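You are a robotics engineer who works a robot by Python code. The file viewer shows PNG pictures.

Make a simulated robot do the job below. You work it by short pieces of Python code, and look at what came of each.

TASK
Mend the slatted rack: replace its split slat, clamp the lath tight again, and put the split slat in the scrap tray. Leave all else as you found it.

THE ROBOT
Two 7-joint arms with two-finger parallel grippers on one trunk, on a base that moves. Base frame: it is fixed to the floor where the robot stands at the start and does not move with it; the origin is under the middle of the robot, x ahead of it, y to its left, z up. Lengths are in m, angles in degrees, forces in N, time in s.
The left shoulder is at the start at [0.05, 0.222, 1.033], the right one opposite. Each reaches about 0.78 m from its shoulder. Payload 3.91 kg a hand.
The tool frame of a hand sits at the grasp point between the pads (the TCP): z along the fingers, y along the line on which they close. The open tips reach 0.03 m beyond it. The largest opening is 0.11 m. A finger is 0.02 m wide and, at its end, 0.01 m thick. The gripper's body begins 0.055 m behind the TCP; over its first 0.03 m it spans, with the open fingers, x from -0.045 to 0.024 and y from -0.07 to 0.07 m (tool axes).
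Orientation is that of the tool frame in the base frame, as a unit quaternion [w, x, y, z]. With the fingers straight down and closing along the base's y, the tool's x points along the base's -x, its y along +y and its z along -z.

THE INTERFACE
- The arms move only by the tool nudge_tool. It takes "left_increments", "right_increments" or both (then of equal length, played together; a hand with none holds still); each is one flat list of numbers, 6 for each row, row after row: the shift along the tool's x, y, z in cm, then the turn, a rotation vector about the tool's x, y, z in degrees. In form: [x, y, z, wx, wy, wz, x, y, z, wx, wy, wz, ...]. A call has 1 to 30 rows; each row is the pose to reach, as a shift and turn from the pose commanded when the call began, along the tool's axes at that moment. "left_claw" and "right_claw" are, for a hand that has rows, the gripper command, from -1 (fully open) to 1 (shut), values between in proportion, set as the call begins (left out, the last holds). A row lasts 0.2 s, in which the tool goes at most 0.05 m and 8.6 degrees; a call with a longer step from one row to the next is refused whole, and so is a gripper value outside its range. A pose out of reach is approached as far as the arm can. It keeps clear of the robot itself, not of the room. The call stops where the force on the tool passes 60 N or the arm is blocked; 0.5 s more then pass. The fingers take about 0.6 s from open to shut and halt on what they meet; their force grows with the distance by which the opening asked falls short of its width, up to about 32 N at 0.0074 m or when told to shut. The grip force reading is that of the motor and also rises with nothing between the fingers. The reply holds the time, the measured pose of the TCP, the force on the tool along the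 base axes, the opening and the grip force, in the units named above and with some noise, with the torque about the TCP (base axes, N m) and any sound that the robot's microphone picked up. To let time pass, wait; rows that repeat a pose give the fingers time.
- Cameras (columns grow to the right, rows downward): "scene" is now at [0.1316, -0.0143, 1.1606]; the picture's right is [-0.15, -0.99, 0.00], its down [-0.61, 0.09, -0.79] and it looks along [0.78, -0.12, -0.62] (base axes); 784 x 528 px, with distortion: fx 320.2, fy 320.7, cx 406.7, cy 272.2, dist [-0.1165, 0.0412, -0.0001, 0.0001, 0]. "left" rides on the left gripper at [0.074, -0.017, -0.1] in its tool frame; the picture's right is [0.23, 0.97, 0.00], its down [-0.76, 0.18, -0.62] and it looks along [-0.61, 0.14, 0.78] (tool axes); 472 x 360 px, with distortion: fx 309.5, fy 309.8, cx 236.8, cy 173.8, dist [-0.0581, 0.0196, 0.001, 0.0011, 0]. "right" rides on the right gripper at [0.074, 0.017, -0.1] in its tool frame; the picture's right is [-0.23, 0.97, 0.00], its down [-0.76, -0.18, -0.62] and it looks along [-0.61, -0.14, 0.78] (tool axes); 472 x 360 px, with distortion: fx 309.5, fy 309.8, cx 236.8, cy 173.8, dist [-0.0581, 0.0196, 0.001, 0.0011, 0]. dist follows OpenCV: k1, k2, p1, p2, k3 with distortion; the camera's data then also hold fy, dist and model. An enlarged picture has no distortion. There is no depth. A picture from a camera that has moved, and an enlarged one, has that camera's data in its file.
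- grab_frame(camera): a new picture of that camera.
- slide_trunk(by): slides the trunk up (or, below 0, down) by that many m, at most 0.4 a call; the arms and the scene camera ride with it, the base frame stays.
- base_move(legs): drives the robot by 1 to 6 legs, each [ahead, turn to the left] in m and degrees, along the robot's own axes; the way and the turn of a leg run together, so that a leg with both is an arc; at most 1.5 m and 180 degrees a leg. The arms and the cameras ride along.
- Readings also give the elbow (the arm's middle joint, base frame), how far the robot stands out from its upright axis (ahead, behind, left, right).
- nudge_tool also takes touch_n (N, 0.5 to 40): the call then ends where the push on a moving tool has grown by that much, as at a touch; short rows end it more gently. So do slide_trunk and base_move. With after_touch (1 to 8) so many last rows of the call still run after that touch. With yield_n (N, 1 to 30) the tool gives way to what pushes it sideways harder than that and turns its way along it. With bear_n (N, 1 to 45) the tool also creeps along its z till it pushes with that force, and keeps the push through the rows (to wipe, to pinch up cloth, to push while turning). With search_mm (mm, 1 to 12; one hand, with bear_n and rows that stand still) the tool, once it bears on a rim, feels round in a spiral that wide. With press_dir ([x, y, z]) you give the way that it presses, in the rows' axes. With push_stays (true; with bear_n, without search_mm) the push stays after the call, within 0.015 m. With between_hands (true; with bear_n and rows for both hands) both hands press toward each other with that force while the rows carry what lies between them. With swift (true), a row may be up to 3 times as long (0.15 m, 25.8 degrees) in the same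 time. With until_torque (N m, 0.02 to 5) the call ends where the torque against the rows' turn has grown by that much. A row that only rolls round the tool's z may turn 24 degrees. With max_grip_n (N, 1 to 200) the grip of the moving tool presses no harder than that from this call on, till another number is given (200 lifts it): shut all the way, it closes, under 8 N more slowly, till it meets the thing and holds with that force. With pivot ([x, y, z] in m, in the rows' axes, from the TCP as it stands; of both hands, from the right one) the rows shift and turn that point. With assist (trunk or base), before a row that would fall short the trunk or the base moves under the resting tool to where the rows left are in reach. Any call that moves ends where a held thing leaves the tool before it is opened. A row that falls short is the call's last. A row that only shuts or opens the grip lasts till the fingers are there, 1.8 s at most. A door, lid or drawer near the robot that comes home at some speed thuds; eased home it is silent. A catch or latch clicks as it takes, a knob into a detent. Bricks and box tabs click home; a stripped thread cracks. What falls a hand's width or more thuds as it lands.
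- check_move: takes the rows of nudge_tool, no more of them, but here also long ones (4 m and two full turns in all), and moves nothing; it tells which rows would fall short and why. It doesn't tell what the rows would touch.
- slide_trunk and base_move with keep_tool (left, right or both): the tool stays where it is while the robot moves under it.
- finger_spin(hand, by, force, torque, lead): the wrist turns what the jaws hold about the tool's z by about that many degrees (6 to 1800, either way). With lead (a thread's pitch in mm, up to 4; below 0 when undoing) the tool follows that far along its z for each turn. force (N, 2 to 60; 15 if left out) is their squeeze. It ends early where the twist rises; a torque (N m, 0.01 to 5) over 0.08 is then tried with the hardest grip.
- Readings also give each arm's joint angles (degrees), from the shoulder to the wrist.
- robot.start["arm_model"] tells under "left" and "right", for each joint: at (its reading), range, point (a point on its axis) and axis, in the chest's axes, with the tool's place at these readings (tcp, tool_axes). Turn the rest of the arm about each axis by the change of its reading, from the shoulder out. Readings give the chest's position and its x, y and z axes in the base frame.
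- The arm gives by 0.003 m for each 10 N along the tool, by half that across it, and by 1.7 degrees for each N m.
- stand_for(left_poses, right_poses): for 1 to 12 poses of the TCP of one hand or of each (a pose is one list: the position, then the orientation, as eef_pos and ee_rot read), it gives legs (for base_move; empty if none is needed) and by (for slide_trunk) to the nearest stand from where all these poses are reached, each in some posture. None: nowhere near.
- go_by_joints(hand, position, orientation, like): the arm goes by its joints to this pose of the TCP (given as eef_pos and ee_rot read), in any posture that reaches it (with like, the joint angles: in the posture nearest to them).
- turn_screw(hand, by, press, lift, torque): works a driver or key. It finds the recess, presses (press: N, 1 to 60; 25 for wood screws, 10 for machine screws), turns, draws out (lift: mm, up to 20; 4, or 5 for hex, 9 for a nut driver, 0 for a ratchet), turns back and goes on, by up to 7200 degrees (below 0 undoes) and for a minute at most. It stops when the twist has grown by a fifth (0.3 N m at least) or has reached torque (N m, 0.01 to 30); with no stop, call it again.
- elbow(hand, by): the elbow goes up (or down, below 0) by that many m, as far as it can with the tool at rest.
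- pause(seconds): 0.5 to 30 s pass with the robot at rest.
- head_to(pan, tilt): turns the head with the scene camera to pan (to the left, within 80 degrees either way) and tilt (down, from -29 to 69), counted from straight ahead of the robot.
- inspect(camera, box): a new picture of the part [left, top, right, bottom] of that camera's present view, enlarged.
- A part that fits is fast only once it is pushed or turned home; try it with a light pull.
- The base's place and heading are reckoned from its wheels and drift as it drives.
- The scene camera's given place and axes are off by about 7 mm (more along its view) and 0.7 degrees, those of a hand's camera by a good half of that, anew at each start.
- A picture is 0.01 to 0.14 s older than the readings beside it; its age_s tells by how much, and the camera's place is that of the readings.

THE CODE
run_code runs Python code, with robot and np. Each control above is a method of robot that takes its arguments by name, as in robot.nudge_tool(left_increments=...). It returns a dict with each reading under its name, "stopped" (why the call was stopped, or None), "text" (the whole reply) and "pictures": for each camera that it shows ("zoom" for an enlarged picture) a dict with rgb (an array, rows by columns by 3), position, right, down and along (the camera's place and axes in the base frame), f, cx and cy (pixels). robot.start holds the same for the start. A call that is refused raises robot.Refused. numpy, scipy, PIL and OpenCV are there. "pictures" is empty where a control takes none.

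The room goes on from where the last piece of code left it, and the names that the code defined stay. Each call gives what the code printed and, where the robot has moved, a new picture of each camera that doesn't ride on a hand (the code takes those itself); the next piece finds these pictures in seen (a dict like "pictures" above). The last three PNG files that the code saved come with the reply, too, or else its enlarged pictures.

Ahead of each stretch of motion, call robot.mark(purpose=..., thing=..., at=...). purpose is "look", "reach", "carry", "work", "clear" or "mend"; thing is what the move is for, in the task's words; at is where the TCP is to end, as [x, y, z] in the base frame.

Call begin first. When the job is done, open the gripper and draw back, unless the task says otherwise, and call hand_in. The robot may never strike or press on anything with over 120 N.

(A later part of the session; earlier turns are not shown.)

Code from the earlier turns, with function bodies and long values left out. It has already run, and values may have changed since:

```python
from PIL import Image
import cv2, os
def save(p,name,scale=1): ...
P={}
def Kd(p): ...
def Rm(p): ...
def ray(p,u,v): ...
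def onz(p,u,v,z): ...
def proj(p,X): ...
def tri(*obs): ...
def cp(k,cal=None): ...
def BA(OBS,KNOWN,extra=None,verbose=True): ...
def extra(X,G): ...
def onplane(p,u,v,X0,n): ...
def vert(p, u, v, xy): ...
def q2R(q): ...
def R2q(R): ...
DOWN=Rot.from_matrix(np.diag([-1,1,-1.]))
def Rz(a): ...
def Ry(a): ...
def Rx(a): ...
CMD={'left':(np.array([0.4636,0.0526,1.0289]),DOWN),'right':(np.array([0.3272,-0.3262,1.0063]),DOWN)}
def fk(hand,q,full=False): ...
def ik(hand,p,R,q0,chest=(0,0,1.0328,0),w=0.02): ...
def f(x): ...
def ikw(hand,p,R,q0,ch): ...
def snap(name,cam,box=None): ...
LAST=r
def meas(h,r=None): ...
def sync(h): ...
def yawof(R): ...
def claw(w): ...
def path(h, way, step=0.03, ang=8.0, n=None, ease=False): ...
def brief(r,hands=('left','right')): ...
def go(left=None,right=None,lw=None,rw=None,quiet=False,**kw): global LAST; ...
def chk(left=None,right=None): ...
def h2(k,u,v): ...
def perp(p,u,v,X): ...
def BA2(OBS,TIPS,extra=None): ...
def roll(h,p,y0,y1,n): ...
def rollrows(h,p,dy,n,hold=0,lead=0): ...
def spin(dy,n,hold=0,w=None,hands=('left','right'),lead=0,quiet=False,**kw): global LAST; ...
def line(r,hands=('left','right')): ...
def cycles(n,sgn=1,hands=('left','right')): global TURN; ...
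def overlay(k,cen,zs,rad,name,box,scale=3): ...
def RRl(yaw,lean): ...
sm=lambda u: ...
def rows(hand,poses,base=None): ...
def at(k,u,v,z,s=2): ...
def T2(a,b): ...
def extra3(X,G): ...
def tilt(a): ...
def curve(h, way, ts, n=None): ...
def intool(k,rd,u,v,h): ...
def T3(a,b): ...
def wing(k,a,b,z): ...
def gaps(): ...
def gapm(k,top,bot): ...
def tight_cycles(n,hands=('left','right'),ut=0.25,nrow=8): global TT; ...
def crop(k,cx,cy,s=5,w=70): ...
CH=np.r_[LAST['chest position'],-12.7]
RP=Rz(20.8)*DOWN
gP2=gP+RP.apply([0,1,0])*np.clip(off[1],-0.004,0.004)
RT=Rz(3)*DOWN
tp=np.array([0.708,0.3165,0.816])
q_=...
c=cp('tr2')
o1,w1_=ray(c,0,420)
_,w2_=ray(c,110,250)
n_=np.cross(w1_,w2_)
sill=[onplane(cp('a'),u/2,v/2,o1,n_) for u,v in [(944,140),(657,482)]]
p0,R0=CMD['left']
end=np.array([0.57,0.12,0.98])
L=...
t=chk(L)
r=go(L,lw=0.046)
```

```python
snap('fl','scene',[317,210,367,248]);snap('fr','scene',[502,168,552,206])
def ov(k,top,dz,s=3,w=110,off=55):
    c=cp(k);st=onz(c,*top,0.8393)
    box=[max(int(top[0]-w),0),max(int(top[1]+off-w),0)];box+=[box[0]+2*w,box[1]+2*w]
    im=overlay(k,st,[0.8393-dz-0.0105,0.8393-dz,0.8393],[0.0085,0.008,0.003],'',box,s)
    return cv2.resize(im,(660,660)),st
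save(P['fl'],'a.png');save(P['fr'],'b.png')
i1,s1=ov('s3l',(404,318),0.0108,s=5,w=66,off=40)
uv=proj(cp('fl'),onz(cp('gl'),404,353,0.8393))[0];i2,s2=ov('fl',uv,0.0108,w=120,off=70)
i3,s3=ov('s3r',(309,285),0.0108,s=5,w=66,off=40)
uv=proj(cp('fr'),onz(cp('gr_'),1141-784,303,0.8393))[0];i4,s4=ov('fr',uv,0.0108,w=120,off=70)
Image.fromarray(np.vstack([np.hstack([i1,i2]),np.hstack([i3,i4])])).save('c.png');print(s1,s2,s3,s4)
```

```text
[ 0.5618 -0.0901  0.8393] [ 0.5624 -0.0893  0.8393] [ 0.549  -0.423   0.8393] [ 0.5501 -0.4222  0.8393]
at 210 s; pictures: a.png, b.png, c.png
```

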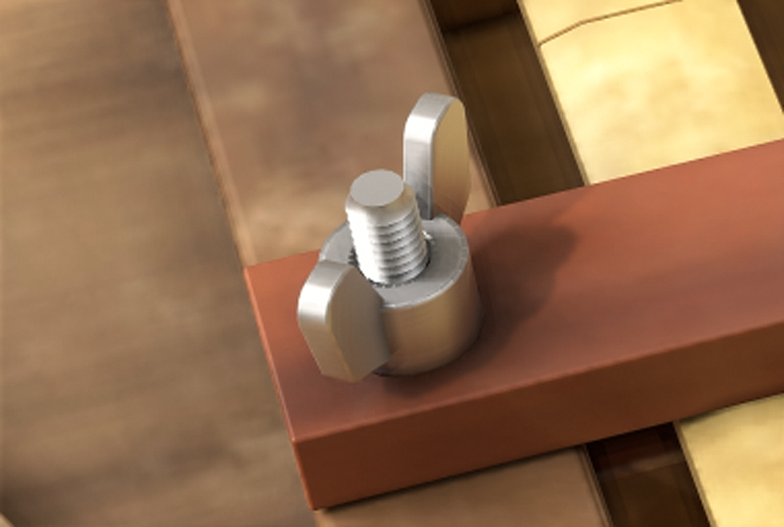

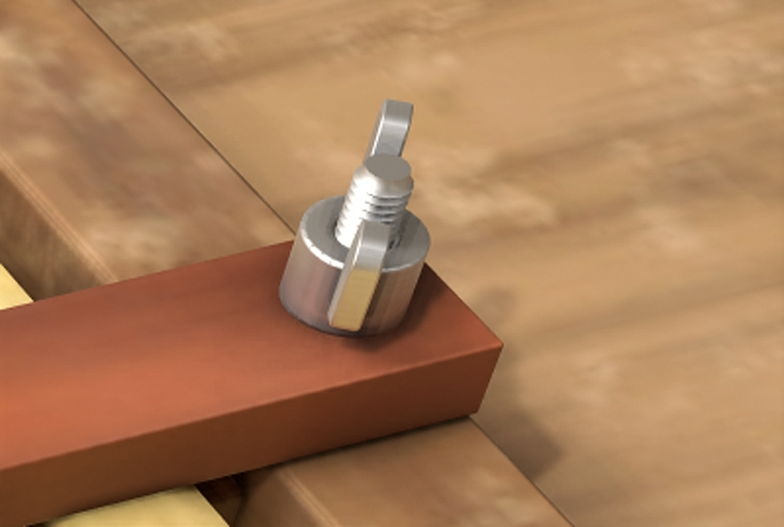

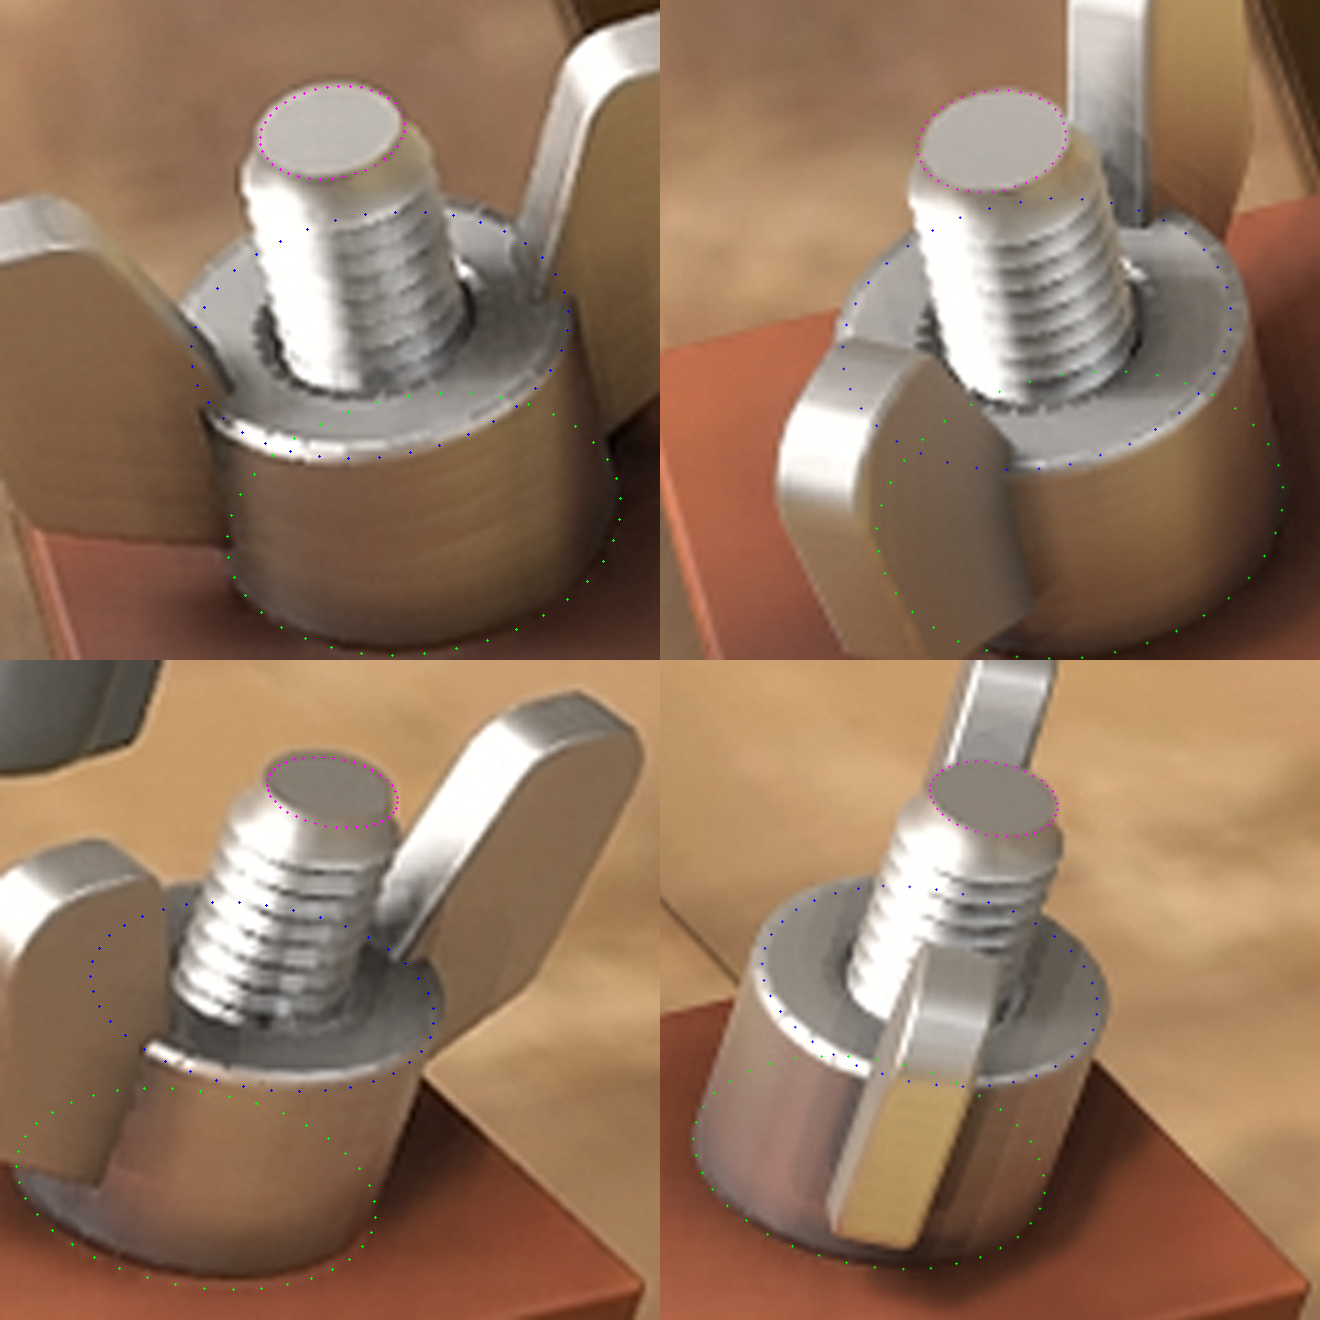

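Request:
hand_in()

```text
Handed in.
```

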